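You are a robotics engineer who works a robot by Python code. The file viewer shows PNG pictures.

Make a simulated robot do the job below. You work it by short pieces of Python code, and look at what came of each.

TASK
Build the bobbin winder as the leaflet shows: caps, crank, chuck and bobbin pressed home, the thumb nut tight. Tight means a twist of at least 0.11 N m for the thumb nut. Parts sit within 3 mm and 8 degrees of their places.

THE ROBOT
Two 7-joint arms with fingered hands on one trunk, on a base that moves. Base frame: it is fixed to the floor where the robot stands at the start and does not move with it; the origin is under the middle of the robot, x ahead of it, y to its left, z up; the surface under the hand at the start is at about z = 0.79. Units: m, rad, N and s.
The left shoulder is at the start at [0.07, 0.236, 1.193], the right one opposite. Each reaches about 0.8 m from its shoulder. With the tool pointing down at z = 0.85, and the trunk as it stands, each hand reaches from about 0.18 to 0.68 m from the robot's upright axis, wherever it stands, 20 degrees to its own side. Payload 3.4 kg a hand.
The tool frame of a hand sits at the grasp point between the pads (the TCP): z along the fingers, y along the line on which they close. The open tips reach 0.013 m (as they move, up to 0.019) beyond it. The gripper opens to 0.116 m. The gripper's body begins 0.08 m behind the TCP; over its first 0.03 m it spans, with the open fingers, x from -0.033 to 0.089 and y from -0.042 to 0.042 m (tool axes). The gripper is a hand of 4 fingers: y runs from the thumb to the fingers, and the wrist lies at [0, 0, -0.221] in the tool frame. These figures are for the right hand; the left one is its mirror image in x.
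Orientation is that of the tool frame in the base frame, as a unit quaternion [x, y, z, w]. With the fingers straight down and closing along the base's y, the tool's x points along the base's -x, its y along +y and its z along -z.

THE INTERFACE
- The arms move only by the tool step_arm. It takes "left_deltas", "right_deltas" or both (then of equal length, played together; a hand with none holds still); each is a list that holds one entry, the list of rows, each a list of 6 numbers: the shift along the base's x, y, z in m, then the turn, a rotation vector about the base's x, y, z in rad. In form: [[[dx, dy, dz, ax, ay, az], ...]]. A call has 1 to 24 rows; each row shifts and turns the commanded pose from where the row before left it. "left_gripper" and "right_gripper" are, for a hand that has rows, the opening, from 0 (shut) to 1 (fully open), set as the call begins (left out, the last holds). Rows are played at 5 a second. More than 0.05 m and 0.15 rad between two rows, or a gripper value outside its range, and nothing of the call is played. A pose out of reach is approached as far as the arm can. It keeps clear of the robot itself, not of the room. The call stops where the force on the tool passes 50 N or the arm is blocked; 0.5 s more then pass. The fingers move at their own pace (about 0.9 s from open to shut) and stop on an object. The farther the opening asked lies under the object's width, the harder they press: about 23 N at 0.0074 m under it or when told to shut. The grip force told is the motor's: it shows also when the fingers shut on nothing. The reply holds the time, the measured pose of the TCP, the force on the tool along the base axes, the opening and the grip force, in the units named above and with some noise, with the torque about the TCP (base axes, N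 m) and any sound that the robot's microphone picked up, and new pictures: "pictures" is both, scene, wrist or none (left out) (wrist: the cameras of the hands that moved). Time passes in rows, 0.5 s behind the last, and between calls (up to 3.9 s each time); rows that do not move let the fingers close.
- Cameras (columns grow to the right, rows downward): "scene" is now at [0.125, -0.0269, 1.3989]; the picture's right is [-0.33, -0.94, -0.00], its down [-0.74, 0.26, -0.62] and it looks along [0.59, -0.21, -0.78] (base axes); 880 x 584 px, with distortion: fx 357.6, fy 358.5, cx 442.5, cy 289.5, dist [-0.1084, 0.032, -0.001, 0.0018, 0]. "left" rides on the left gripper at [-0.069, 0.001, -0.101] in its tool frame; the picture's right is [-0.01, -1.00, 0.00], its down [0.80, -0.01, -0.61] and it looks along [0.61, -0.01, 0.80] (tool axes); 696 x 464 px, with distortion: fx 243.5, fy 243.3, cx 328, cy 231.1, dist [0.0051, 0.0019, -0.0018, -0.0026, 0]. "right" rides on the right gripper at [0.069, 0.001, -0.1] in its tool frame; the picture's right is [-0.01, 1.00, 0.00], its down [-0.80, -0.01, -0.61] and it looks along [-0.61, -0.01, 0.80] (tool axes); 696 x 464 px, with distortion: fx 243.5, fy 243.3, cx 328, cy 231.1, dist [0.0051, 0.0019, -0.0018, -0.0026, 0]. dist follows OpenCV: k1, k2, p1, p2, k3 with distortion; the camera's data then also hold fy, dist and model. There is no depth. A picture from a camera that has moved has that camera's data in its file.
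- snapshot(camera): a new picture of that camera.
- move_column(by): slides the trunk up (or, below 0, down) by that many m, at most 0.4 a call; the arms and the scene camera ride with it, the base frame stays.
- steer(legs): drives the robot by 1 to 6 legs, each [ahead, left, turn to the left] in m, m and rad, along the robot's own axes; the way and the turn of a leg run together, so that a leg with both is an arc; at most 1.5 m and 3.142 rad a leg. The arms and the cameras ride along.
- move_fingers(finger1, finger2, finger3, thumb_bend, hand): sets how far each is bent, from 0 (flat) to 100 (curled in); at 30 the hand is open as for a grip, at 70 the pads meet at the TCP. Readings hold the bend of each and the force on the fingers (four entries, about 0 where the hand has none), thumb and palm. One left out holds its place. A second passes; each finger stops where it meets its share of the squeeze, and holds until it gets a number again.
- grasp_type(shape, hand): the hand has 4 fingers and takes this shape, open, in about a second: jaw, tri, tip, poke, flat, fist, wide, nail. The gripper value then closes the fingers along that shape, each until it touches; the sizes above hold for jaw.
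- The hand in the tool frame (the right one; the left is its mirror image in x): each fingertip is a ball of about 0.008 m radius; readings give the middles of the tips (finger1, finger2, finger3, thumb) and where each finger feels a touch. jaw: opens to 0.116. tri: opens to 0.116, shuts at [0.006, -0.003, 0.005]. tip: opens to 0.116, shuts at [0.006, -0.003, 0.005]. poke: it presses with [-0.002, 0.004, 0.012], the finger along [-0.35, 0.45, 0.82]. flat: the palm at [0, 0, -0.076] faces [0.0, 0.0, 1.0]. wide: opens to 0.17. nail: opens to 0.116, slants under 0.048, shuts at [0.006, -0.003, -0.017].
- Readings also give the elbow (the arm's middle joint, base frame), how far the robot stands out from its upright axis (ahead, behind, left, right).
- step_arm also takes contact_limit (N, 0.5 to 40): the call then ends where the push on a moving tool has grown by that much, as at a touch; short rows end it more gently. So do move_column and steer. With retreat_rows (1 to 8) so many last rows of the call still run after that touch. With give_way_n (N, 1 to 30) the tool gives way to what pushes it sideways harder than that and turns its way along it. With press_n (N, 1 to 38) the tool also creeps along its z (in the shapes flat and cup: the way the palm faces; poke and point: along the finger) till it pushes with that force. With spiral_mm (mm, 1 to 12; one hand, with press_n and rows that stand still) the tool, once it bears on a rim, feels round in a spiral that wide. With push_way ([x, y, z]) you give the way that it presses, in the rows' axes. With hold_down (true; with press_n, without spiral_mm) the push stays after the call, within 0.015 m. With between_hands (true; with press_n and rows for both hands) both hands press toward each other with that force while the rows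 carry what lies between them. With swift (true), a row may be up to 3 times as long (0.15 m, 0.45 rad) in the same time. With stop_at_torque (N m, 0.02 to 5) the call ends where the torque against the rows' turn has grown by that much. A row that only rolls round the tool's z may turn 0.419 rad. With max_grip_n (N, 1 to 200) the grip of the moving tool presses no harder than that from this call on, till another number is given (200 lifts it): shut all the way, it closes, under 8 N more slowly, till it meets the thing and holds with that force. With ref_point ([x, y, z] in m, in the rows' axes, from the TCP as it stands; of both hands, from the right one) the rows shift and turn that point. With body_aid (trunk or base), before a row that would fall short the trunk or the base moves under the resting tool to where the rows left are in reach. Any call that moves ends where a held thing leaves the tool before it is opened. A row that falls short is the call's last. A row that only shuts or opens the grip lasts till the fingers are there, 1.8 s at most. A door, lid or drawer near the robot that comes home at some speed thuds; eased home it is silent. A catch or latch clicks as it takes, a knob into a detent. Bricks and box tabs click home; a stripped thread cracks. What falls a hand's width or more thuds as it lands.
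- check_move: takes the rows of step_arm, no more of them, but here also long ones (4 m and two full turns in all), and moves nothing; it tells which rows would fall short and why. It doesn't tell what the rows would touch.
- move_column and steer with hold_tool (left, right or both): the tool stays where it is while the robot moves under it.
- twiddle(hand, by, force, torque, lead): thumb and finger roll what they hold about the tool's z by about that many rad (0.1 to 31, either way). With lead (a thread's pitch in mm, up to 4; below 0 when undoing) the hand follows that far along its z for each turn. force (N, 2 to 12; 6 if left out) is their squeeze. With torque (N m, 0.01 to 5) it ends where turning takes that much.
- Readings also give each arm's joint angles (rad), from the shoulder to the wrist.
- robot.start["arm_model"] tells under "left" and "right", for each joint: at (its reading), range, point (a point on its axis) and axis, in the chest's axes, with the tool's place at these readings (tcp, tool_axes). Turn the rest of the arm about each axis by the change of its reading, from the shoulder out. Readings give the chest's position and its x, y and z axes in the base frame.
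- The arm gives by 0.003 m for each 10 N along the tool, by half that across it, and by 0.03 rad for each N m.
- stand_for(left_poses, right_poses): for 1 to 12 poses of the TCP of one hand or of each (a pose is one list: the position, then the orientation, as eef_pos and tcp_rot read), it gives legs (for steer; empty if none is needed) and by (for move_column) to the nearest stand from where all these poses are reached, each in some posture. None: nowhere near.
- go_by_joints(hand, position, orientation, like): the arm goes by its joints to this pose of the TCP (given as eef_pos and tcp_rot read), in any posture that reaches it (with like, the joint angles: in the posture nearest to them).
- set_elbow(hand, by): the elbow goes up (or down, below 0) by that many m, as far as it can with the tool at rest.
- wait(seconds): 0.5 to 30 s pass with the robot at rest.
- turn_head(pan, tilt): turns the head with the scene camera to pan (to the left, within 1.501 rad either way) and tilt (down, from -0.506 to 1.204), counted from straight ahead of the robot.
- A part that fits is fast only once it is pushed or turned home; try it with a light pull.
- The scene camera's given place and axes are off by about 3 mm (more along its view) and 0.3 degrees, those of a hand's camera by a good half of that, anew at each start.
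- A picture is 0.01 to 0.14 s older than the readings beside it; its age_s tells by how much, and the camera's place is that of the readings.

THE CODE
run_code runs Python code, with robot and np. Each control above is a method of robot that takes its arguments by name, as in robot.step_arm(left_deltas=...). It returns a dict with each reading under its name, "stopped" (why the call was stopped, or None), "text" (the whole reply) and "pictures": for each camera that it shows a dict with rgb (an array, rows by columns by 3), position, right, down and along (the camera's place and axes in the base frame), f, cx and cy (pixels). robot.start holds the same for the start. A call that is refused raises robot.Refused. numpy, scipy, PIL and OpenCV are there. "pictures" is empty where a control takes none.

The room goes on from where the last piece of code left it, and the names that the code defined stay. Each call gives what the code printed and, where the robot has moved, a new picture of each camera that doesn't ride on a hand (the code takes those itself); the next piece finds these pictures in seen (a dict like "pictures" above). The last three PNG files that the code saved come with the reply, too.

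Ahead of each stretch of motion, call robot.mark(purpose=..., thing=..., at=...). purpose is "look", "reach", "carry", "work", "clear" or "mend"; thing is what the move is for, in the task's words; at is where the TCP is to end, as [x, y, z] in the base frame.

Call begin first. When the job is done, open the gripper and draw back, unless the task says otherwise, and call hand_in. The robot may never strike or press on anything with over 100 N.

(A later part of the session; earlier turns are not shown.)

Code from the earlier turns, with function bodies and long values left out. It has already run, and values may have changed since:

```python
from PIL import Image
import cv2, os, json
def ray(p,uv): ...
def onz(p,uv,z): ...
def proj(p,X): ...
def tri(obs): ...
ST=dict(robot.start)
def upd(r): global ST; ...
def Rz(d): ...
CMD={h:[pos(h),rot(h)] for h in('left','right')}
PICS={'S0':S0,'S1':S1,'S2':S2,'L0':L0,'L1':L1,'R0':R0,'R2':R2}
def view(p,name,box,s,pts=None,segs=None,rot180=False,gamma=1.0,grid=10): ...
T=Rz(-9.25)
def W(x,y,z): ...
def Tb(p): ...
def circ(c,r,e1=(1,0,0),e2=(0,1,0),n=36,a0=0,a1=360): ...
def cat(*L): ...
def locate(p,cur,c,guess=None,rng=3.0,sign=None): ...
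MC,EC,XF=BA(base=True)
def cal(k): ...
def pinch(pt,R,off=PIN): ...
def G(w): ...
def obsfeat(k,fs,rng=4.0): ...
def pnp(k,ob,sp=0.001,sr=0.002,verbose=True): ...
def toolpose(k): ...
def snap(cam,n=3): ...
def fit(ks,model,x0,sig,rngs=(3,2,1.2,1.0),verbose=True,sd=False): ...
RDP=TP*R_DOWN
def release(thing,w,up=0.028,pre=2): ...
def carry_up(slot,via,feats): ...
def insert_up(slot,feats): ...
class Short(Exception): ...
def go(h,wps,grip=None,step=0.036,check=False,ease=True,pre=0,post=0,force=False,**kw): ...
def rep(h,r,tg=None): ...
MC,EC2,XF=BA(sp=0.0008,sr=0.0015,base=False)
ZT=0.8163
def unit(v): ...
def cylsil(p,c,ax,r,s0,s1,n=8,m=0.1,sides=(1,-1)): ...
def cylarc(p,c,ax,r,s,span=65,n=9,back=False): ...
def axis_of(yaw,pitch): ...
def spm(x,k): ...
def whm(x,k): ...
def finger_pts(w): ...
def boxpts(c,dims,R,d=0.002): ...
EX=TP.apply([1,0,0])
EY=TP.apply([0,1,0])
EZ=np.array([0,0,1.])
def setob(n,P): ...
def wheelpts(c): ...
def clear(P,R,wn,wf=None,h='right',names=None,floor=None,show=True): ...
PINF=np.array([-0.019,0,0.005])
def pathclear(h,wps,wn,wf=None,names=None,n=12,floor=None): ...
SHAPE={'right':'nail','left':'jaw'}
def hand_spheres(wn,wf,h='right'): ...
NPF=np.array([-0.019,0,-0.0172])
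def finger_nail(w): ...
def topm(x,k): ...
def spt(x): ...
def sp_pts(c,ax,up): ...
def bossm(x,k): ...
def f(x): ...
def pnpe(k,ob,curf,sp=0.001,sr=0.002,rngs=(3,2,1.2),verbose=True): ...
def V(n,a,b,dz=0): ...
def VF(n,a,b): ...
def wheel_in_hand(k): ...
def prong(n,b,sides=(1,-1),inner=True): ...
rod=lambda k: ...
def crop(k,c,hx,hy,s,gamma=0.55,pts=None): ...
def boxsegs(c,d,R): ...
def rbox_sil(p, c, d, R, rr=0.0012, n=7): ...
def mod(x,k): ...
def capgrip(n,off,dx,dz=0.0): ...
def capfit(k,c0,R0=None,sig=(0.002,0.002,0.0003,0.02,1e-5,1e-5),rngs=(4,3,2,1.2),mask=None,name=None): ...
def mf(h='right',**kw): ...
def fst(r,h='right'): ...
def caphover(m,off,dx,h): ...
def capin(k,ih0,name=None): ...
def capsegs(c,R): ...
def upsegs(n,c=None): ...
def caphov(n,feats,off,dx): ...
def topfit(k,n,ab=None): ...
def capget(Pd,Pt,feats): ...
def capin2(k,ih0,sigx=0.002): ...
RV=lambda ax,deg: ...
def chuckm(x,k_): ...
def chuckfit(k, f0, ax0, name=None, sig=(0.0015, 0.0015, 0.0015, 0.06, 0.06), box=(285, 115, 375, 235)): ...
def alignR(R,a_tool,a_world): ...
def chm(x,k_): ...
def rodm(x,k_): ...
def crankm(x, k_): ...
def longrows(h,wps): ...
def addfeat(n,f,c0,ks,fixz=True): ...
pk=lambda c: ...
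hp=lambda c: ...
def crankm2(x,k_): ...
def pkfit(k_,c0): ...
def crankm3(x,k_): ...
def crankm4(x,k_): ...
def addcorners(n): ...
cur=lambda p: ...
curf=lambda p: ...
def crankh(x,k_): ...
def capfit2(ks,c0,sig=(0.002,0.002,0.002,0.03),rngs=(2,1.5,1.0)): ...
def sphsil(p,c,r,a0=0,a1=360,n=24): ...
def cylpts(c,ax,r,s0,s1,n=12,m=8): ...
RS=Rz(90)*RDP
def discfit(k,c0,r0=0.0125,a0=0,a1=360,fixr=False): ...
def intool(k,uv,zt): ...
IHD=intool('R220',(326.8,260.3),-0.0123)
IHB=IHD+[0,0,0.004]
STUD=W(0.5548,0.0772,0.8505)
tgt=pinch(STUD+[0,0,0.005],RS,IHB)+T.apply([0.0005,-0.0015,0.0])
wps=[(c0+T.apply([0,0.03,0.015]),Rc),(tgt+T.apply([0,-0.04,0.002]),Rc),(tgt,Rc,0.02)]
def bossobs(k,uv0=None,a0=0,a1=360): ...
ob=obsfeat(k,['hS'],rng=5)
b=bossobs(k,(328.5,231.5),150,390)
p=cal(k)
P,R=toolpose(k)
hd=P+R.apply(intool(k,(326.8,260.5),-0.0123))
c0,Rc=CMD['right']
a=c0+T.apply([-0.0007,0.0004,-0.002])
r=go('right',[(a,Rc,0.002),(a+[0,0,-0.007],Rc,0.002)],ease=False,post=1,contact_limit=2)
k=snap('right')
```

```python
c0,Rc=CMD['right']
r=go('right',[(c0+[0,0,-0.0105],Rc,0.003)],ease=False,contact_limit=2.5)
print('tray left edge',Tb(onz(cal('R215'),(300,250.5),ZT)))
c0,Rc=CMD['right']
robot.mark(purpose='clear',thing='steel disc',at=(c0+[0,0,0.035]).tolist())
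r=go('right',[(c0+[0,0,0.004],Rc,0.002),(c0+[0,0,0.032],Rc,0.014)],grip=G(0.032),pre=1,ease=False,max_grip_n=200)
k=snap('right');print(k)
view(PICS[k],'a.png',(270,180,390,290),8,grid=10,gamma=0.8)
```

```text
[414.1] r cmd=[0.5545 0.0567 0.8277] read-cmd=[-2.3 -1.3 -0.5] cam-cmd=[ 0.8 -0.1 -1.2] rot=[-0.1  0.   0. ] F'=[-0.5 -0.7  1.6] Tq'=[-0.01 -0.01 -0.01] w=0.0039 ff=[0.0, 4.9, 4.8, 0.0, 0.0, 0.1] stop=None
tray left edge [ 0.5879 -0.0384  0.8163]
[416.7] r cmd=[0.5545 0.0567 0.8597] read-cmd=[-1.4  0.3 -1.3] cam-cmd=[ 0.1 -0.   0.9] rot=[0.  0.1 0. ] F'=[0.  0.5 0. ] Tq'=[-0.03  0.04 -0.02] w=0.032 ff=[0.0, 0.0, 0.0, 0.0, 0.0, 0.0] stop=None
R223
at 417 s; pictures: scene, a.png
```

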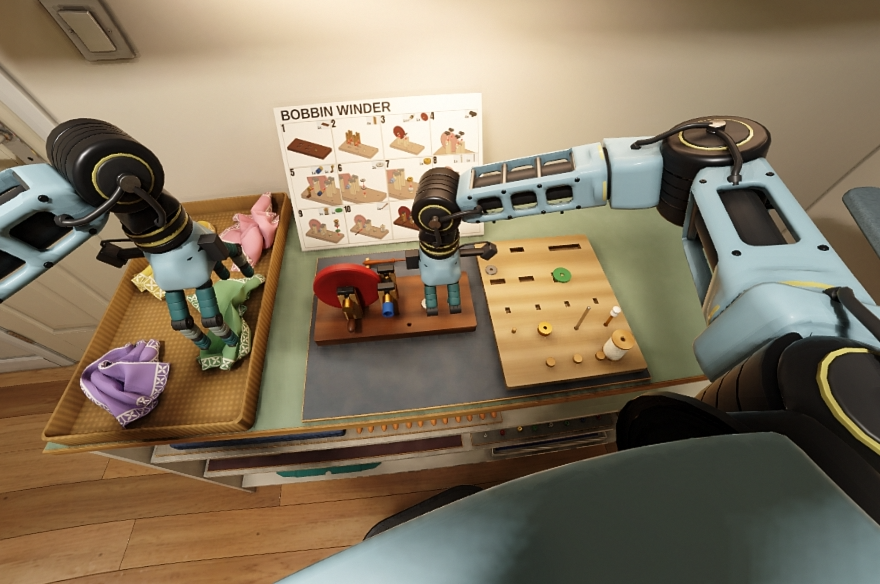

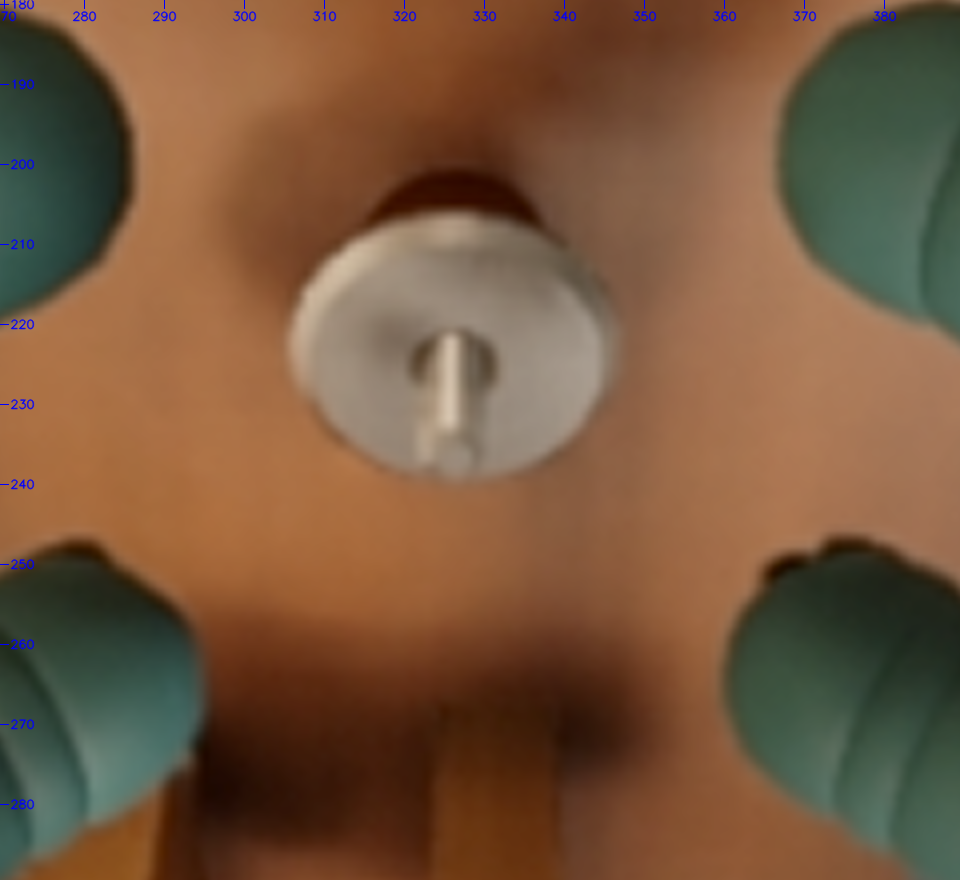

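```python
setob('disc1',np.vstack([cylpts(W(0.5545,0.077,0.8338),EZ,0.0125,0,0.004,24,2)]))
R58=Rz(58)*RDP
D2=W(0.6332,-0.0596,ZT)
tg=pinch(D2+[0,0,0.0092+0.012],R58,NPF)
robot.mark(purpose='reach',thing='steel disc',at=pinch(D2+[0,0,0.0092],R58,NPF).tolist())
wps=[(tg+T.apply([-0.015,0.025,0.025]),Rz(62)*RDP),(tg+T.apply([0,-0.001,0.001]),R58,0.018)]
print(pathclear('right',wps,0.032))
r=go('right',wps,post=1)
k=snap('right');print(k)
ob=obsfeat(k,['tNR','tFR','pk2','tFL'],rng=5);pnp(k,ob,sp=0.002,sr=0.004)
p=cal(k);P,R=toolpose(k);print(Tb(P),np.degrees(Tb((R*R58.inv()).as_rotvec())),'pinch',Tb(P+R.apply(NPF)))
view(p,'a.png',(200,140,460,330),4,grid=20,gamma=1.0,segs=[circ(D2+[0,0,0.004],0.0115)[0]],pts=[P+R.apply(t) for t in ST['right_fingertips']])
```

```text
{'disc2': 13.4}
[419.4] r cmd=[ 0.6232 -0.0768  0.8213] read-cmd=[-0.2 -0.6 -0.6] cam-cmd=[ 0.5  0.1 -1.1] rot=[-0.1 -0.1  0. ] F'=[0.5 0.2 0.3] Tq'=[-0.02 -0.03  0.03] w=0.032 ff=[0.1, 0.1, 0.0, 0.0, 0.0, 0.1] stop=None
R224
R224 pnp shift T-frame mm [-0.36 -0.34  1.31] deg [0.1  0.02 0.28] {'tNR': [-0.3, 0.0], 'tFR': [-0.0, -0.4], 'tFL': [1.0, 0.5]}
[ 0.6231 -0.0766  0.8216] [-0.0033 -0.056   0.3167] pinch [ 0.6329 -0.0604  0.8389]
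at 419 s; pictures: scene, a.png
```

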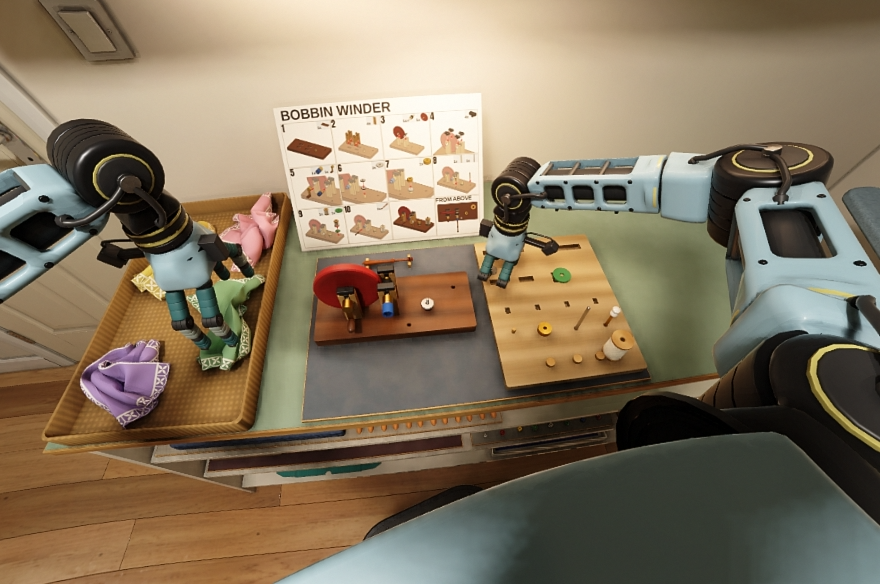

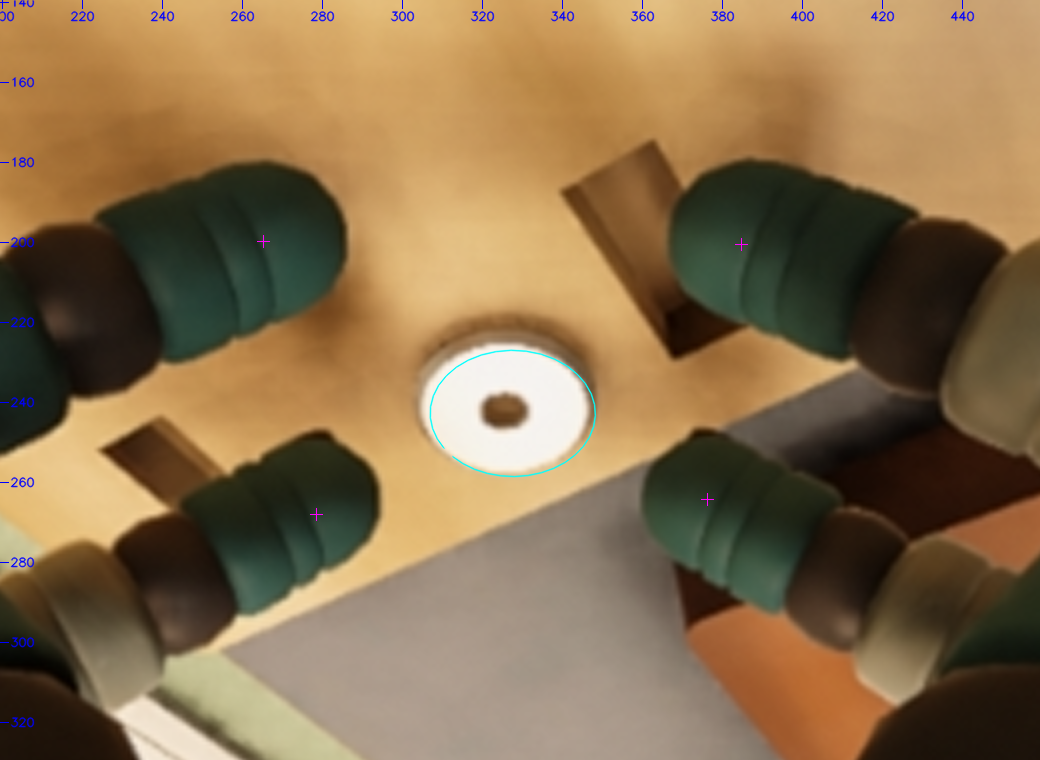

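```python
D2=onz(p,(325.6,242),ZT+0.004);print(Tb(D2))
c0,Rc=CMD['right']
d=(D2*[1,1,0]+[0,0,ZT+0.0092+0.001])-(P+R.apply(NPF+[-0.0003,0,0]));print(Tb(d))
r=go('right',[(c0+d+[0,0,0.003],Rc,0.006),(c0+d,Rc,0.003)],ease=False)
r=go('right',[],pre=3,press_n=3);fst(r)
r=go('right',[],pre=6,grip=0,max_grip_n=5,press_n=3);fst(r)
ff=r['right_finger forces']
if min(ff[1],ff[2])>2.5:
    c0,Rc=CMD['right']
    robot.mark(purpose='carry',thing='steel disc',at=pinch(W(0.5545,0.077,0.8378+0.0092),R58,NPF).tolist())
    r=go('right',[(c0+[0,0,0.016],Rc,0.008)],ease=False);fst(r)
k=snap('right');print(k)
view(PICS[k],'a.png',(240,160,420,310),6,grid=20,gamma=0.9)
```

```text
[ 0.6335 -0.0613  0.8203]
[ 0.0004 -0.0011 -0.0124]
[420.4] r cmd=[ 0.6236 -0.0779  0.8089] read-cmd=[-0.8 -1.  -0.2] cam-cmd=[ 0.1 -1.3 -0.7] rot=[0.  0.  0.1] F'=[0.5 0.2 0.3] Tq'=[0.01 0.01 0.01] w=0.032 ff=[0.1, 0.0, 0.1, 0.0, 0.0, 0.1] stop=None
[421.1] r cmd=[ 0.6236 -0.0779  0.8089] read-cmd=[-0.7 -1.  -2.3] cam-cmd=[ 0.1 -0.4 -2.2] rot=[-0.   0.1  0.1] F'=[ 0.5 -0.   3.2] Tq'=[0.01 0.01 0.02] w=0.0321 ff=[0.5, 0.6, 0.7, 0.1, 1.1, 0.1] stop=None
[421.1] nail w=0.0321 gf=0.1 bend=[62.0, 63.0, 63.0, 48.0] ff=[0.5, 0.6, 0.7, 0.1, 1.1, 0.1] F'=[ 0.5 -0.   3.2] tips=[[18.3, 23.6, -17.1], [-18.0, 24.3, -16.8], [-19.3, -24.0, -17.7], [19.3, -24.2, -17.7]] touch=[[0.018, 0.0228, -0.0086], [-0.0197, 0.0231, -0.0077], [-0.0193, -0.0213, -0.0075], [0.0188, -0.023, -0.0085]]
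[423.4] r cmd=[ 0.6234 -0.0786  0.8067] read-cmd=[-0.8  0.  -0.4] cam-cmd=[-0.2 -0.2  0.4] rot=[-0.  -0.1 -0.1] F'=[ 0.2 -0.6  0.2] Tq'=[-0.01  0.02  0.02] w=0.0032 ff=[0.1, 3.8, 4.1, 0.0, 0.0, 0.1] stop=stopped in row 6 (right hand): the held thing left the tool; the comma
[423.4] nail w=0.0032 gf=5.0 bend=[76.0, 71.0, 71.0, 55.0] ff=[0.1, 3.8, 4.1, 0.0, 0.0, 0.1] F'=[ 0.2 -0.6  0.2] tips=[[19.2, 7.2, -17.7], [-18.9, 14.8, -18.4], [-19.5, -15.1, -18.3], [18.4, -5.6, -18.0]] touch=[None, [-0.0216, 0.0114, -0.0105], [-0.0191, -0.0118, -0.0118], None]
[424.4] r cmd=[ 0.6229 -0.0787  0.8227] read-cmd=[ 0.8 -0.3 -0.2] cam-cmd=[ 1.1  0.1 -0.5] rot=[ 0.2 -0.1 -0. ] F'=[-0.3 -0.   0.6] Tq'=[0.03 0.02 0.04] w=0.0036 ff=[0.0, 3.6, 4.1, 0.1, 0.0, 0.0] stop=None
[424.4] nail w=0.0036 gf=5.0 bend=[76.0, 71.0, 71.0, 55.0] ff=[0.0, 3.6, 4.1, 0.1, 0.0, 0.0] F'=[-0.3 -0.   0.6] tips=[[19.2, 7.2, -17.7], [-18.9, 14.8, -18.4], [-19.5, -15.1, -18.3], [18.4, -5.6, -18.0]] touch=[None, [-0.0213, 0.0112, -0.0111], [-0.0188, -0.0129, -0.011], None]
R225
at 424 s; pictures: scene, a.png
```

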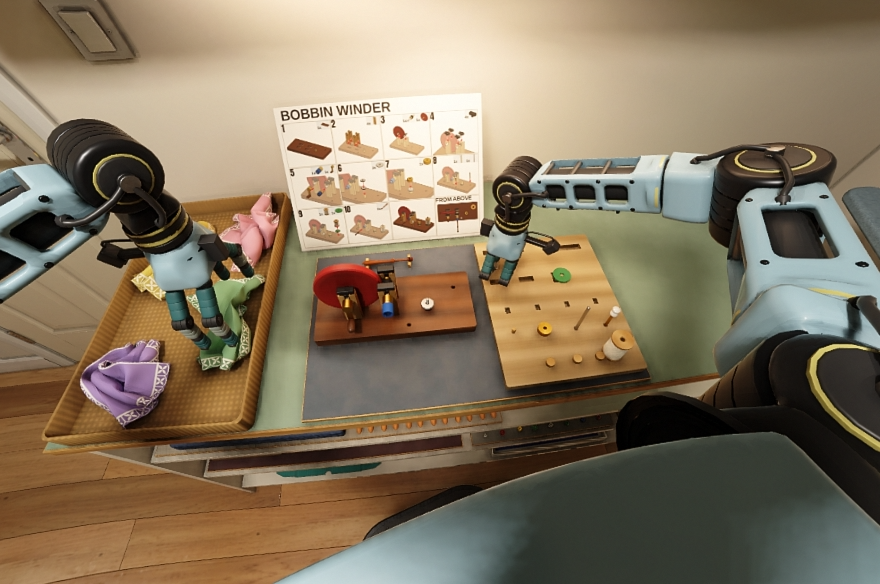

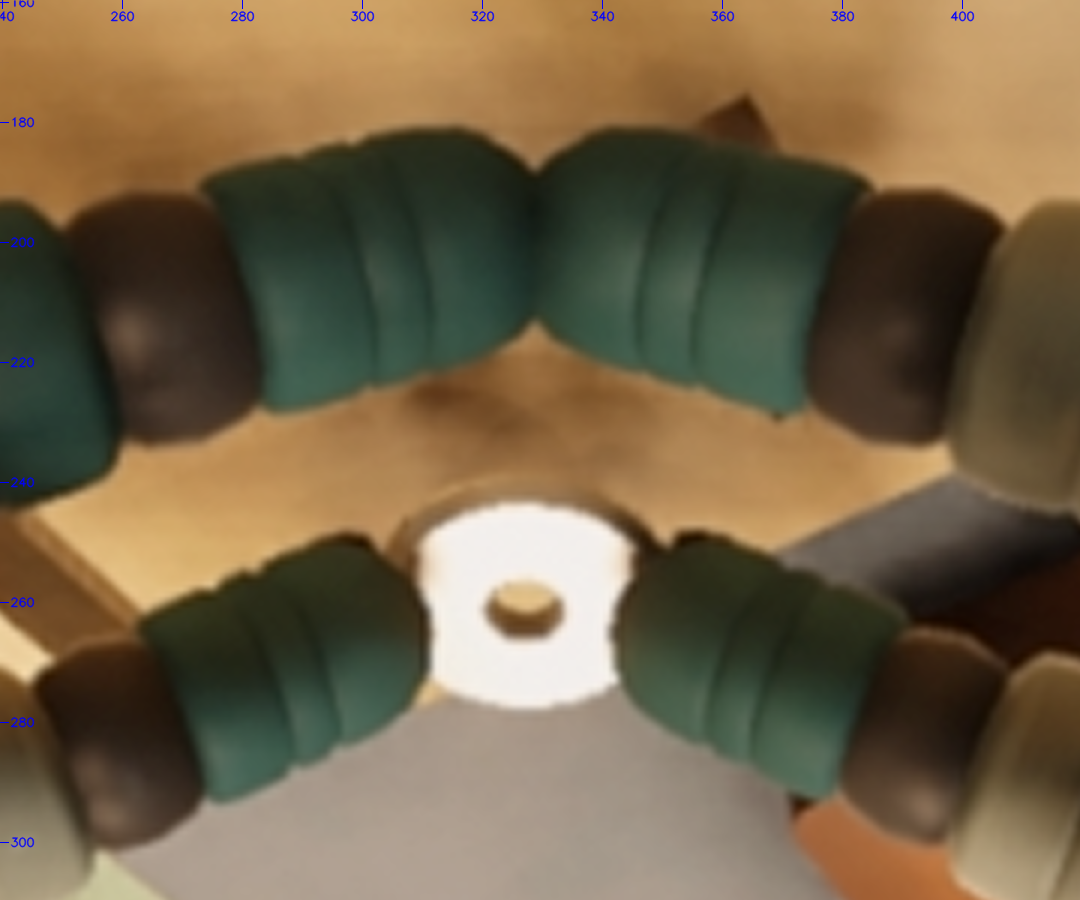

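```python
c0,Rc=CMD['right']
tgt=W(0.5548,0.0563,0.8455)
wps=[(c0+T.apply([-0.012,0.03,0.018]),Rz(68)*RDP),(tgt+T.apply([0.008,-0.03,0.004]),RS),(tgt,RS,0.016)]
print(pathclear('right',wps,0.0,0.016))
r=go('right',wps,post=1);fst(r)
k=snap('right');print(k)
ob=obsfeat(k,['hS'],rng=5);pnp(k,ob,sp=0.0015,sr=0.002)
p=cal(k);P,R=toolpose(k);print(Tb(P))
view(p,'a.png',(285,205,375,295),10,grid=10,gamma=0.8,segs=[circ(W(0.5545,0.077,0.8378),0.0115)[0]])
```

```text
{'disc2': 11.8, 'stud': 10.0}
[426.5] r cmd=[0.5548 0.0563 0.8455] read-cmd=[-0.   1.9 -1.2] cam-cmd=[ 2.4  1.9 -1. ] rot=[ 0.1 -0.2 -0.2] F'=[-0.   0.2 -0.1] Tq'=[-0.01  0.03  0.03] w=0.0036 ff=[0.0, 3.6, 4.1, 0.1, 0.1, 0.0] stop=None
[426.5] nail w=0.0036 gf=4.9 bend=[76.0, 71.0, 71.0, 55.0] ff=[0.0, 3.6, 4.1, 0.1, 0.1, 0.0] F'=[-0.   0.2 -0.1] tips=[[19.2, 7.2, -17.7], [-18.9, 14.8, -18.4], [-19.5, -15.1, -18.3], [18.4, -5.6, -18.0]] touch=[None, [-0.0213, 0.0105, -0.0114], [-0.0189, -0.0117, -0.0111], None]
R226
R226 pnp shift T-frame mm [-1.58 -0.2  -0.61] deg [-0.    0.02  0.  ] {'hS': [0.0, -0.0]}
[0.5556 0.0579 0.8439]
at 427 s; pictures: scene, a.png
```

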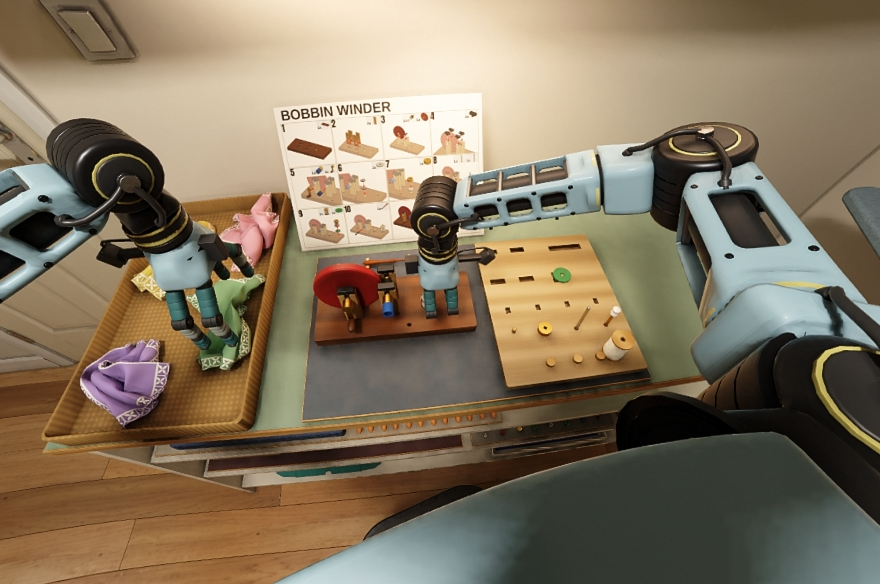

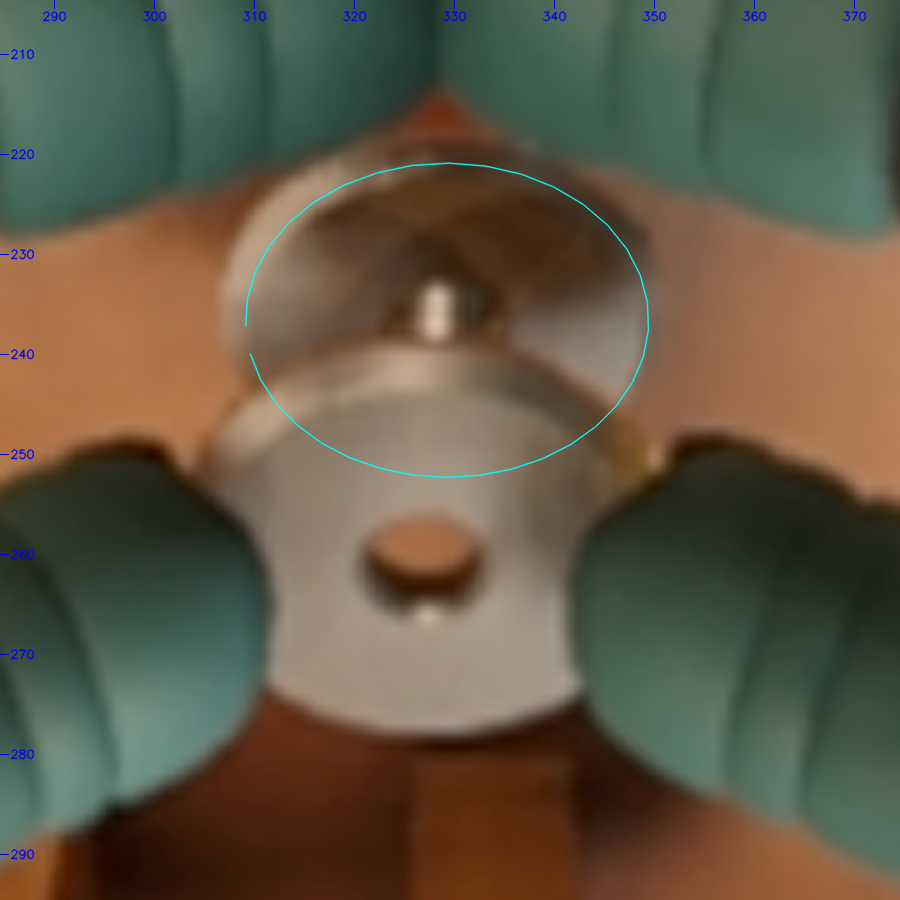

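```python
hd=P+R.apply(intool(k,(327.1,261.2),-0.0123));print('hole',Tb(hd))
c0,Rc=CMD['right']
a=c0+T.apply([-0.0006,-0.0006,-0.001])
r=go('right',[(a,Rc,0.002),(a+[0,0,-0.0065],Rc,0.002)],ease=False,post=1,contact_limit=2);fst(r)
k=snap('right');print(k)
view(PICS[k],'a.png',(285,205,375,295),10,grid=10,gamma=0.8)
```

```text
hole [0.5556 0.0779 0.8562]
[428.0] r cmd=[0.5542 0.0557 0.838 ] read-cmd=[-0.3  1.9 -0.3] cam-cmd=[ 0.3  1.3 -0.1] rot=[ 0.2 -0.1 -0.2] F'=[1.  0.2 0.1] Tq'=[-0.01  0.01 -0.04] w=0.0033 ff=[0.1, 3.7, 4.0, 0.1, 0.0, 0.0] stop=None
[428.0] nail w=0.0033 gf=4.8 bend=[76.0, 71.0, 71.0, 55.0] ff=[0.1, 3.7, 4.0, 0.1, 0.0, 0.0] F'=[1.  0.2 0.1] tips=[[19.2, 7.2, -17.7], [-18.8, 13.7, -18.7], [-19.5, -15.1, -18.3], [18.4, -5.6, -18.0]] touch=[None, [-0.0207, 0.0115, -0.0111], [-0.0189, -0.0117, -0.0111], None]
R227
at 428 s; pictures: scene, a.png
```

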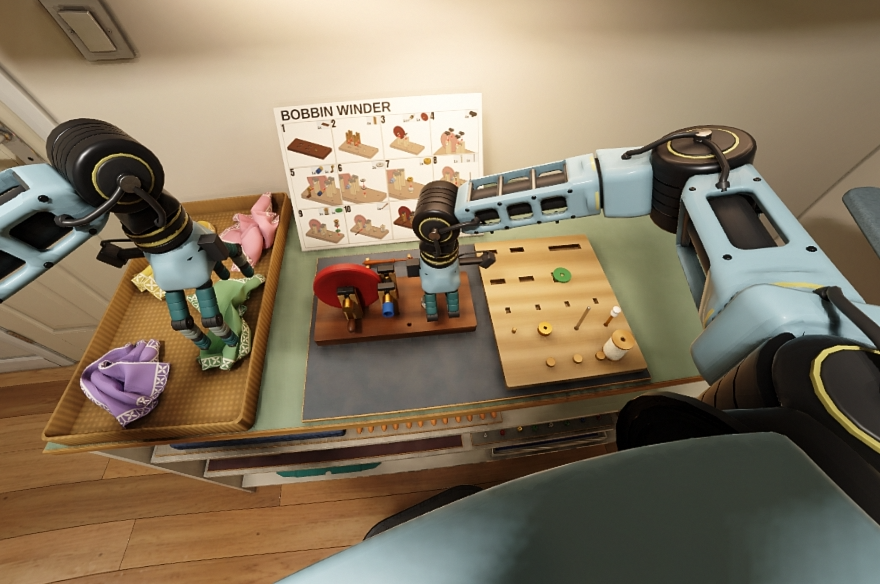

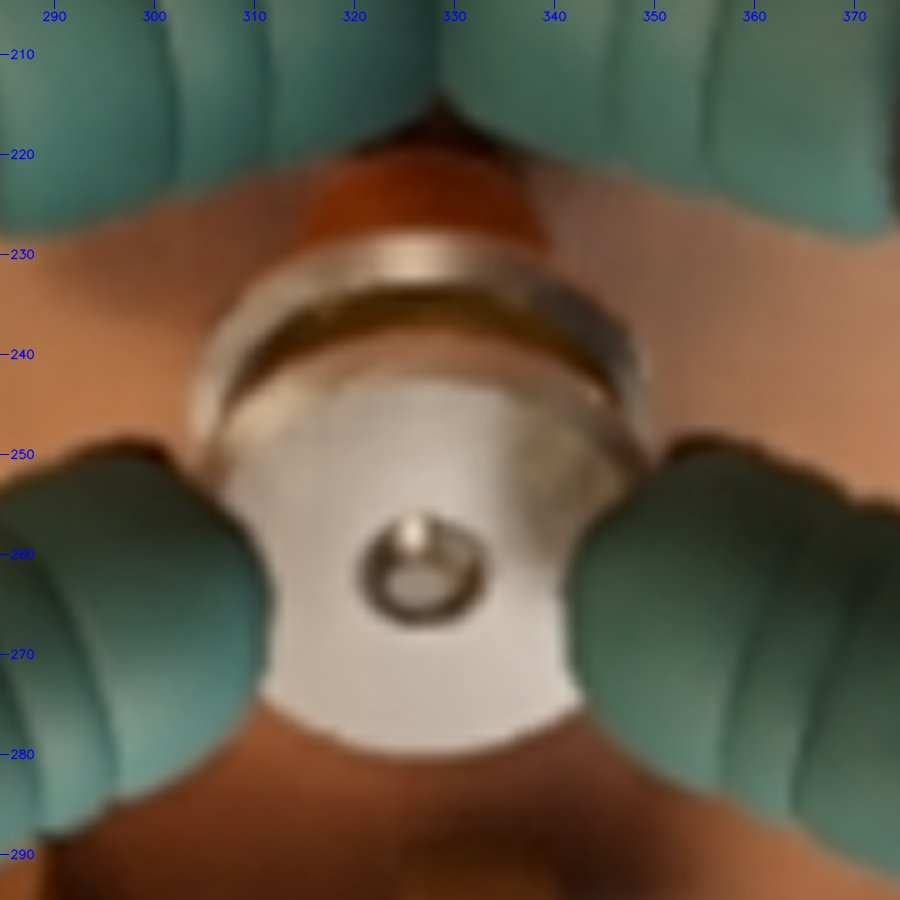

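```python
c0,Rc=CMD['right']
r=go('right',[(c0+[0,0,-0.0058],Rc,0.003)],ease=False,contact_limit=2.5)
c0,Rc=CMD['right']
robot.mark(purpose='clear',thing='steel disc',at=(c0+[0,0,0.03]).tolist())
r=go('right',[(c0+[0,0,0.004],Rc,0.002),(c0+[0,0,0.028],Rc,0.014)],grip=G(0.034),pre=1,ease=False,max_grip_n=200)
k=snap('right');print(k)
view(PICS[k],'a.png',(270,180,390,290),8,grid=10,gamma=0.8)
setob('disc2',np.vstack([cylpts(W(0.5545,0.077,0.8378),EZ,0.0125,0,0.004,24,2)]))
names=['mNR','mFR','cap1','cap4','chuck','spin','wheel']
for sh,off in(('nail',NPF),('tip',PINF)):
    SHAPE['right']=sh
    for z in(0.849,0.86):
        out=[]
        for yaw in range(10,171,10):
            R=Rz(yaw)*RDP;P=pinch(W(0.5545,0.077,z),R,off)
            c=clear(P,R,0.032,0.032,names=names);out.append((yaw,min(c.values()) if c else 15))
        print(sh,z,out)
SHAPE['right']='nail'
print(ST['right_joint angles'],ST['right joints allow a turn about the tool\'s z of'] if 'right joints allow a turn about the tool\'s z of' in ST else [k for k in ST if 'allow' in k])
```

```text
[429.1] r cmd=[0.5542 0.0557 0.8322] read-cmd=[-0.1  0.4 -0.2] cam-cmd=[ 0.7 -0.2 -1. ] rot=[ 0.1 -0.1 -0.2] F'=[ 0.9 -0.7 -0.7] Tq'=[ 0.02 -0.04  0.01] w=0.0033 ff=[0.0, 3.8, 4.1, 0.0, 0.0, 0.0] stop=None
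[431.4] r cmd=[0.5542 0.0557 0.8602] read-cmd=[0.1 0.6 0.5] cam-cmd=[0.6 0.2 1.5] rot=[ 0.2 -0.2 -0.2] F'=[ 0.6 -0.2  0.3] Tq'=[-0.    0.01  0.  ] w=0.0337 ff=[0.0, 0.0, 0.0, 0.1, 0.0, 0.0] stop=None
R228
nail 0.849 [(10, -10.5), (20, -5.8), (30, -1.8), (40, 3.9), (50, 11.2), (60, 15), (70, 15), (80, 15), (90, 15), (100, 15), (110, 15), (120, 15), (130, 5.9), (140, -3.5), (150, -9.2), (160, -5.1), (170, -7.3)]
nail 0.86 [(10, -10.6), (20, -7.5), (30, -3.2), (40, 2.9), (50, 10.5), (60, 15), (70, 15), (80, 15), (90, 15), (100, 15), (110, 15), (120, 15), (130, 5.9), (140, -3.6), (150, -9.5), (160, -7.6), (170, -9.6)]
tip 0.849 [(10, -4.7), (20, -0.2), (30, 7.4), (40, 12.4), (50, 15), (60, 15), (70, 15), (80, 15), (90, 15), (100, 15), (110, 15), (120, 15), (130, 12.2), (140, 6.1), (150, 1.6), (160, 2.9), (170, -1.8)]
tip 0.86 [(10, -4.7), (20, -0.1), (30, 7.9), (40, 14.7), (50, 15), (60, 15), (70, 15), (80, 15), (90, 15), (100, 15), (110, 15), (120, 15), (130, 12.0), (140, 5.9), (150, 1.6), (160, 2.9), (170, -1.8)]
[1.522, 0.782, -1.864, 1.782, -1.682, 1.255, 1.325] [1.571, -4.189]
at 431 s; pictures: scene, a.png
```

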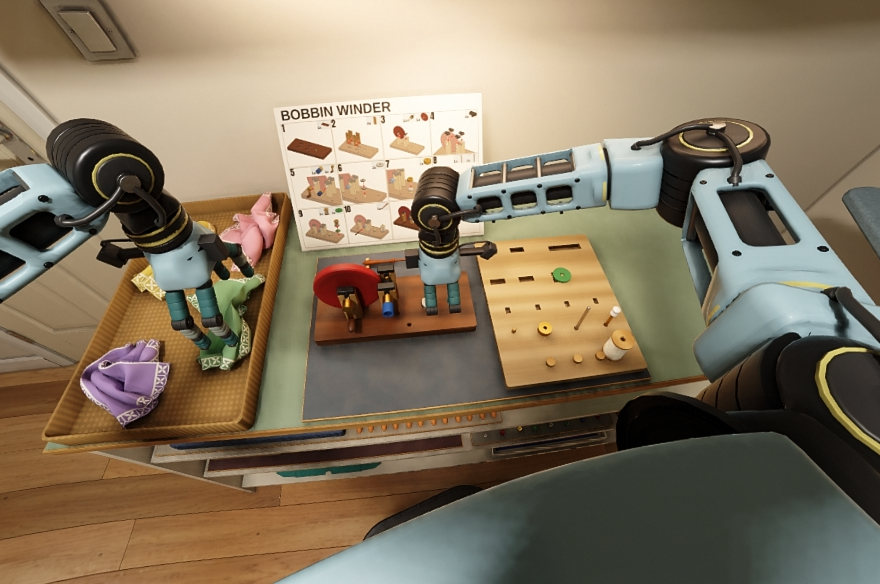

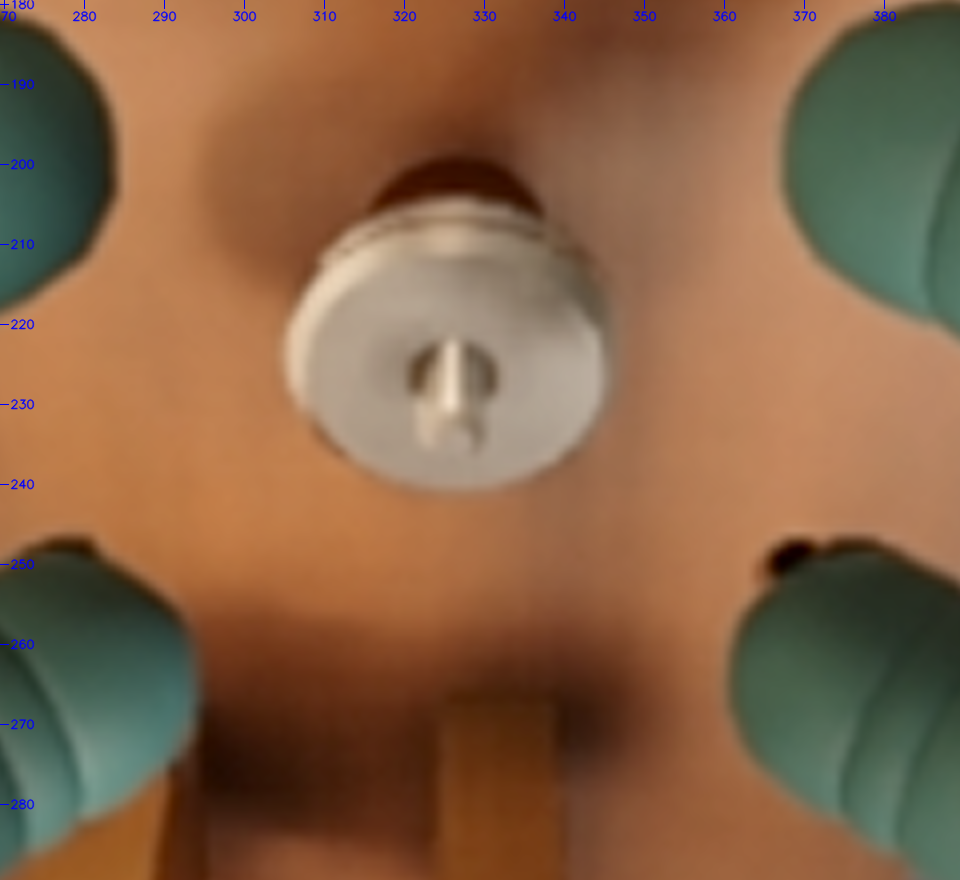

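```python
ims=[]
for k in['R215','L195','L193']:
    p=cal(k);c=proj(p,W(0.481,-0.131,0.824))[0];d=np.linalg.norm(p['position']-W(0.481,-0.131,0.824));hw=int(0.03*243/d)+6
    print(k,c,d)
    a=view(p,None,(c[0]-hw,c[1]-hw,c[0]+hw,c[1]+hw),250/hw,grid=10,gamma=1.2);ims.append(cv2.resize(a,(500,500)))
Image.fromarray(np.hstack(ims)).save('a.png')
p=cal('R215')
def nutm(x,k):
    c=W(x[0],x[1],ZT);p=cal(k)
    o=p['position']-c;az=np.degrees(np.arctan2(o@EY,o@EX))
    return cat(circ(c+[0,0,x[2]],x[3],EX,EY,40),circ(c+[0,0,x[2]],x[4],EX,EY,16),circ(c,x[3],EX,EY,14,az-60,az+60))
x=fit(['R215'],nutm,[0.4812,-0.1305,0.012,0.0125,0.0033],[0.002,0.002,0.002,0.001,0.001],rngs=(2.5,2,1.2,1),sd=True);print(x)
view(p,'b.png',(450,95,525,170),10,grid=10,gamma=1.3,pts=nutm(x,'R215')[0])
```

```text
R215 [486.5106 131.4054] 0.1642146733336521
L195 [613.4304 209.3535] 0.4556201915102722
L193 [280.0342 314.124 ] 0.4848539423485697
med res px 0.13 n 70 sd [0.18 0.1  0.31 0.09 0.1 ]
[ 0.48   -0.13    0.0101  0.0129  0.0034]
at 431 s; pictures: a.png, b.png
```

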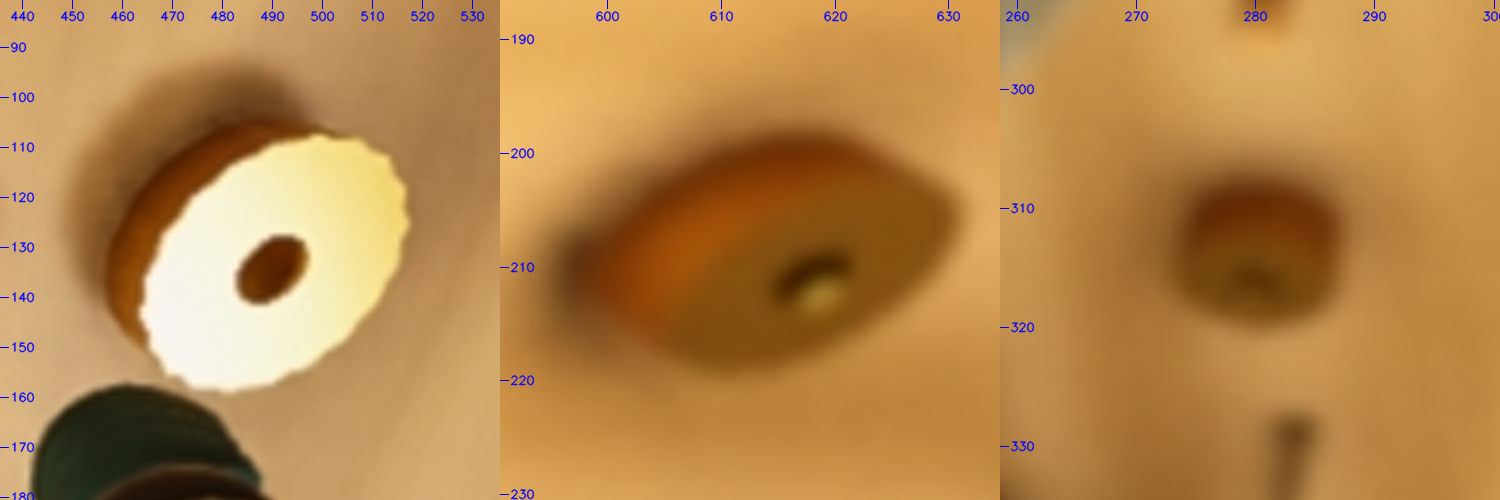

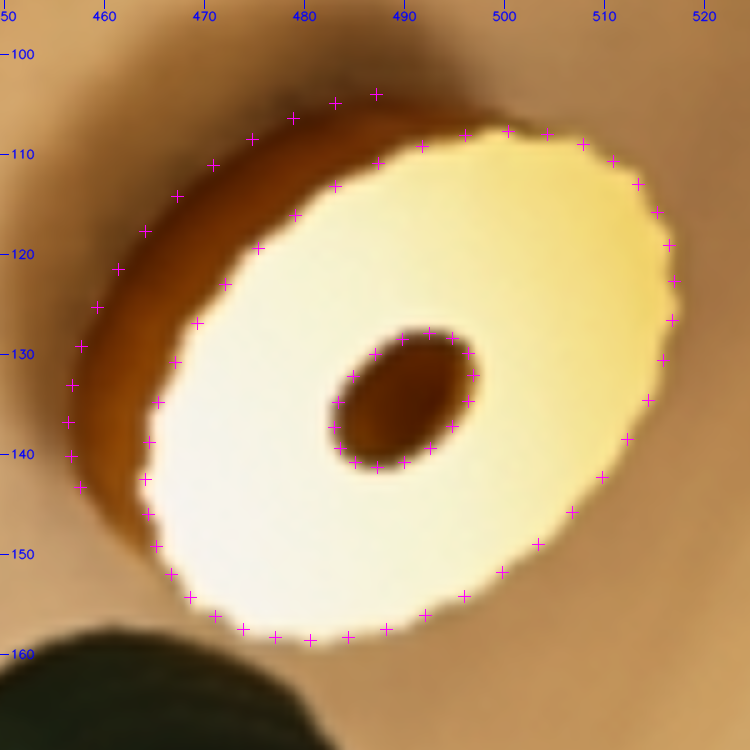

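```python
NUT=W(0.480,-0.130,ZT)
robot.mark(purpose='reach',thing='thumb nut',at=pinch(NUT+[0,0,0.009],RS,PINF).tolist())
r=upd(robot.grasp_type(shape='tip',hand='right'));SHAPE['right']='tip'
tg=pinch(NUT+[0,0,0.009+0.014],RS,PINF)+T.apply([-0.0005,-0.0008,0])
wps=[(W(0.535,0.0,0.878),RS),(tg+T.apply([0.004,0.012,0.022]),RS),(tg,RS,0.014)]
print(pathclear('right',wps[:1],0.11),pathclear('right',wps,0.038))
r=go('right',wps,grip=G(0.038),post=1)
k=snap('right');print(k)
ob=obsfeat(k,['pk1','pk2','pk3','tNR'],rng=5);pnp(k,ob,sp=0.002,sr=0.004)
p=cal(k);P,R=toolpose(k);print(Tb(P),np.degrees(Tb((R*RS.inv()).as_rotvec())),'pinch',Tb(P+R.apply(PINF)))
view(p,'a.png',(200,120,460,310),4,grid=20,gamma=1.0,segs=[circ(NUT+[0,0,0.0101],0.0129)[0],circ(NUT,0.0129)[0]],pts=[P+R.apply(t) for t in ST['right_fingertips']])
```

```text
{} {'disc1': 14.5, 'disc2': 11.5, 'nut': 9.1}
[435.1] r cmd=[ 0.4796 -0.1498  0.8443] read-cmd=[-0.6 -0.1 -1.2] cam-cmd=[-0.7 -1.5 -1. ] rot=[ 0.3 -0.1 -0.2] F'=[-0.2 -0.2  1. ] Tq'=[ 0.01  0.01 -0.02] w=0.0383 ff=[0.1, 0.0, 0.0, 0.0, 0.1, 0.1] stop=None
R229
R229 pnp shift T-frame mm [ 0.86  2.4  -3.29] deg [-0.06 -0.34 -0.3 ] {'pk1': [-2.0, -1.2], 'pk2': [1.0, -0.4], 'pk3': [0.2, 0.2], 'tNR': [-0.5, 3.5]}
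[ 0.4807 -0.149   0.84  ] [ 0.2033 -0.3995 -0.4763] pinch [ 0.4808 -0.13    0.835 ]
at 435 s; pictures: scene, a.png
```

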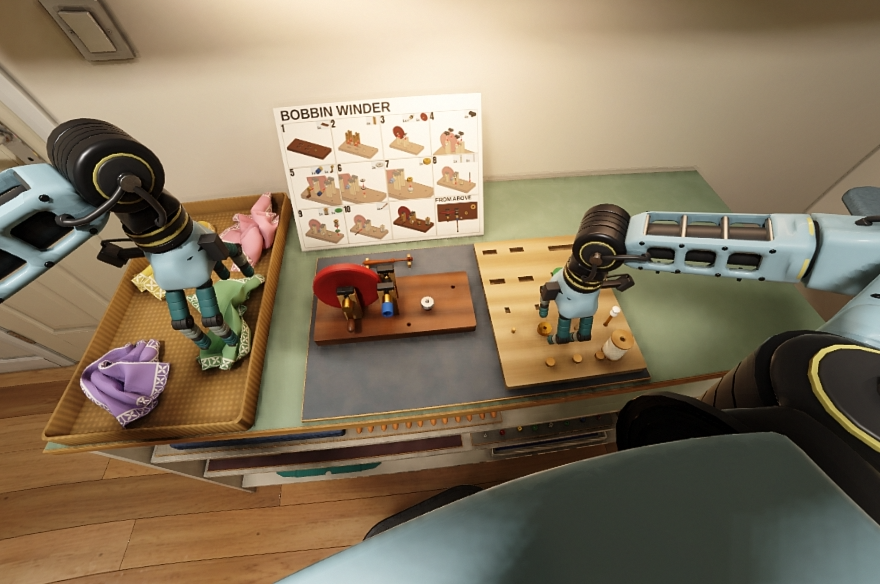

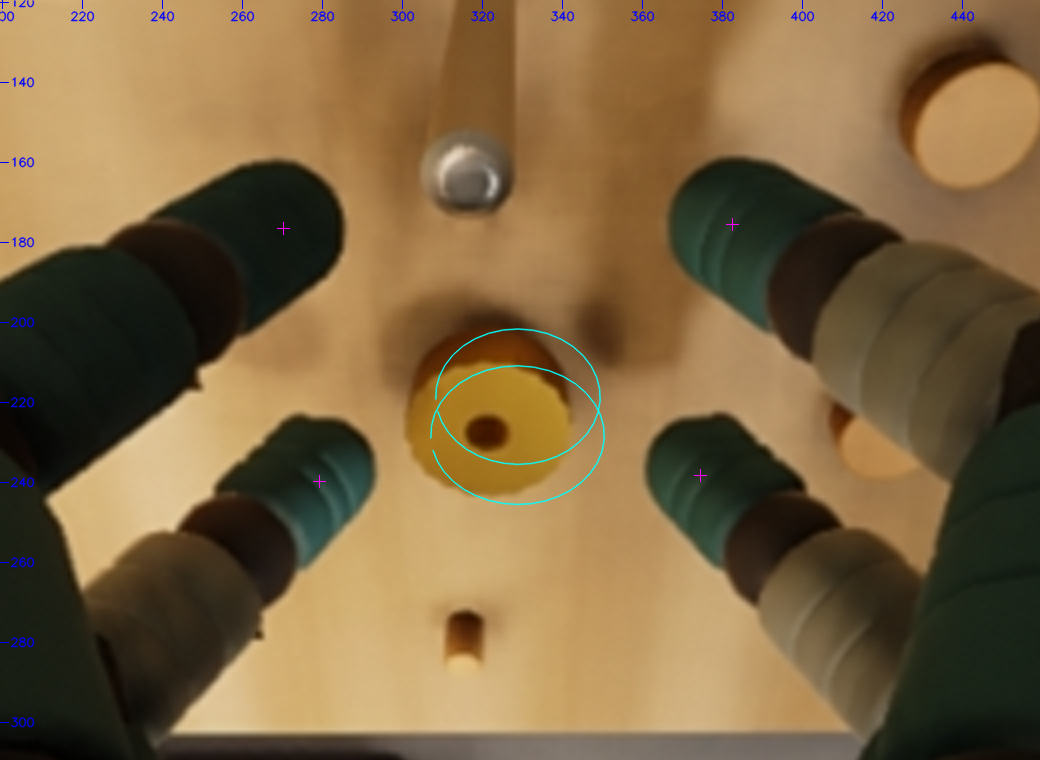

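```python
EC.pop('R229');p=cal('R229');P,R=toolpose('R229');print(Tb(P))
segs=[np.array([XF[n+c] for c in 'abcda']) for n in('pk1','pk2','pk3')]+[circ(NUT+[0,0,0.0101],0.0129)[0],circ(W(0.481,-0.1944,0.886),0.003)[0],circ(W(0.481,-0.1944,ZT),0.003)[0],circ(W(0.4868,-0.0742,ZT),0.003)[0]]
view(p,'a.png',(60,0,560,320),2.6,grid=20,gamma=1.0,segs=segs,pts=[XF[n] for n in('tNL','tNR','tFR','felt')])
```

```text
[ 0.4789 -0.1513  0.8433]
at 435 s; pictures: a.png
```

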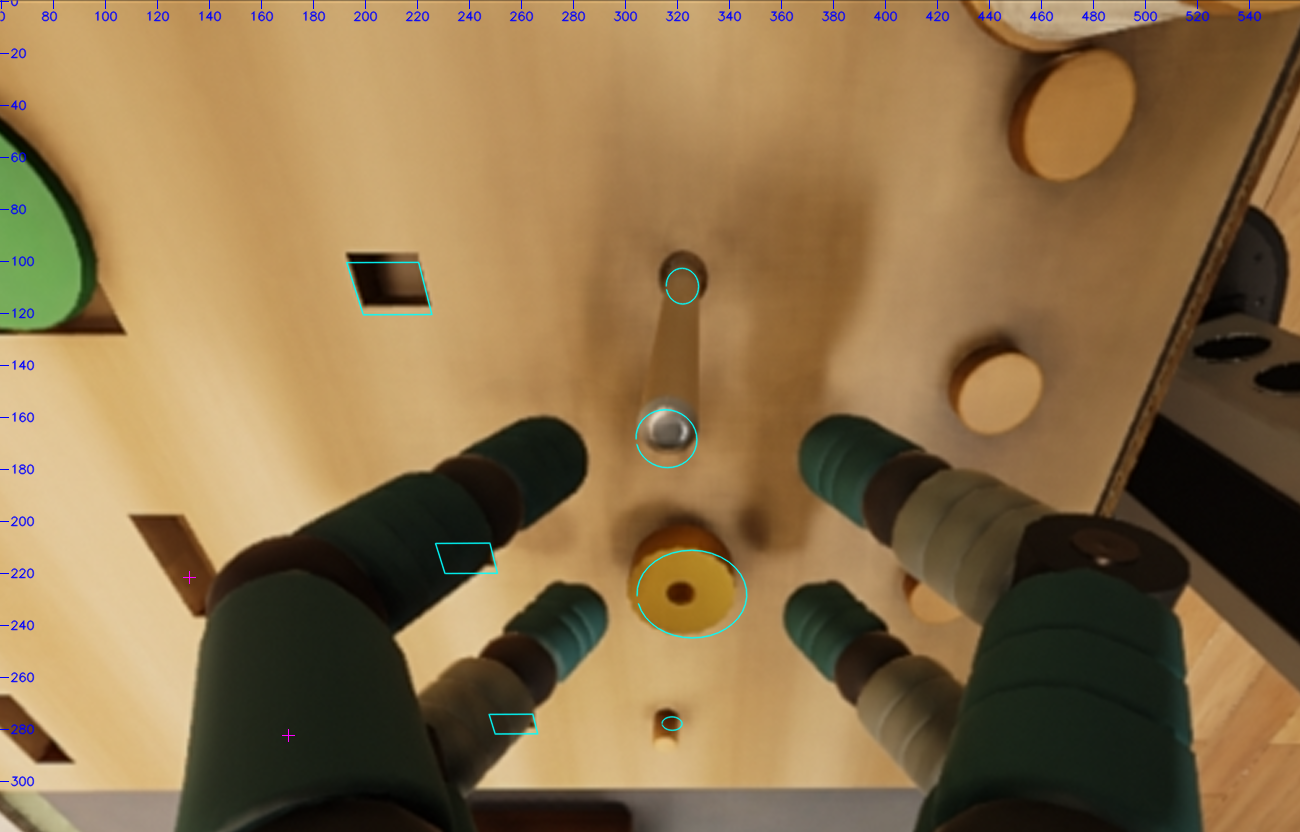

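```python
k='R229'
ob={'pk3a':None}
uvs={'pk3':(209.3,107.0)}
ob=obsfeat(k,['pk3'],rng=5);print(ob)
pnp(k,ob,sp=0.0015,sr=0.002)
def nutm(x,k):
    c=W(x[0],x[1],ZT);return cat(circ(c+[0,0,x[2]],x[3],EX,EY,40),circ(c+[0,0,x[2]],x[4],EX,EY,16))
X,res=tri([(cal('R215'),(490,134.5)),(cal('R229'),(321.3,227.3))]);print(Tb(X),res)
xt=Tb(X)
x=fit(['R215','R229'],nutm,[xt[0],xt[1],xt[2]-ZT,0.0125,0.0033],[0.002,0.002,0.002,0.001,0.001],rngs=(2,1.5,1),sd=True);print(x)
p=cal(k);P,R=toolpose(k);print(Tb(P),'pinch',Tb(P+R.apply(PINF)))
NUT=W(x[0],x[1],ZT)
view(p,'a.png',(285,190,360,255),12,grid=10,gamma=0.8,segs=[circ(NUT+[0,0,x[2]],x[3])[0],circ(NUT,x[3])[0]])
```

```text
{'pk3': array([209.3593, 107.2624])}
R229 pnp shift T-frame mm [0.17 1.39 0.34] deg [ 0.02 -0.    0.01] {'pk3': [-0.0, 0.0]}
[ 0.4824 -0.1314  0.8296] [array([-0.4, -0.8]), array([0.4, 0.7])]
med res px 0.34 n 109 sd [0.12 0.11 0.2  0.07 0.1 ]
[ 0.4822 -0.131   0.0132  0.0125  0.0033]
[ 0.4791 -0.1498  0.8437] pinch [ 0.479  -0.1308  0.8388]
at 435 s; pictures: a.png
```

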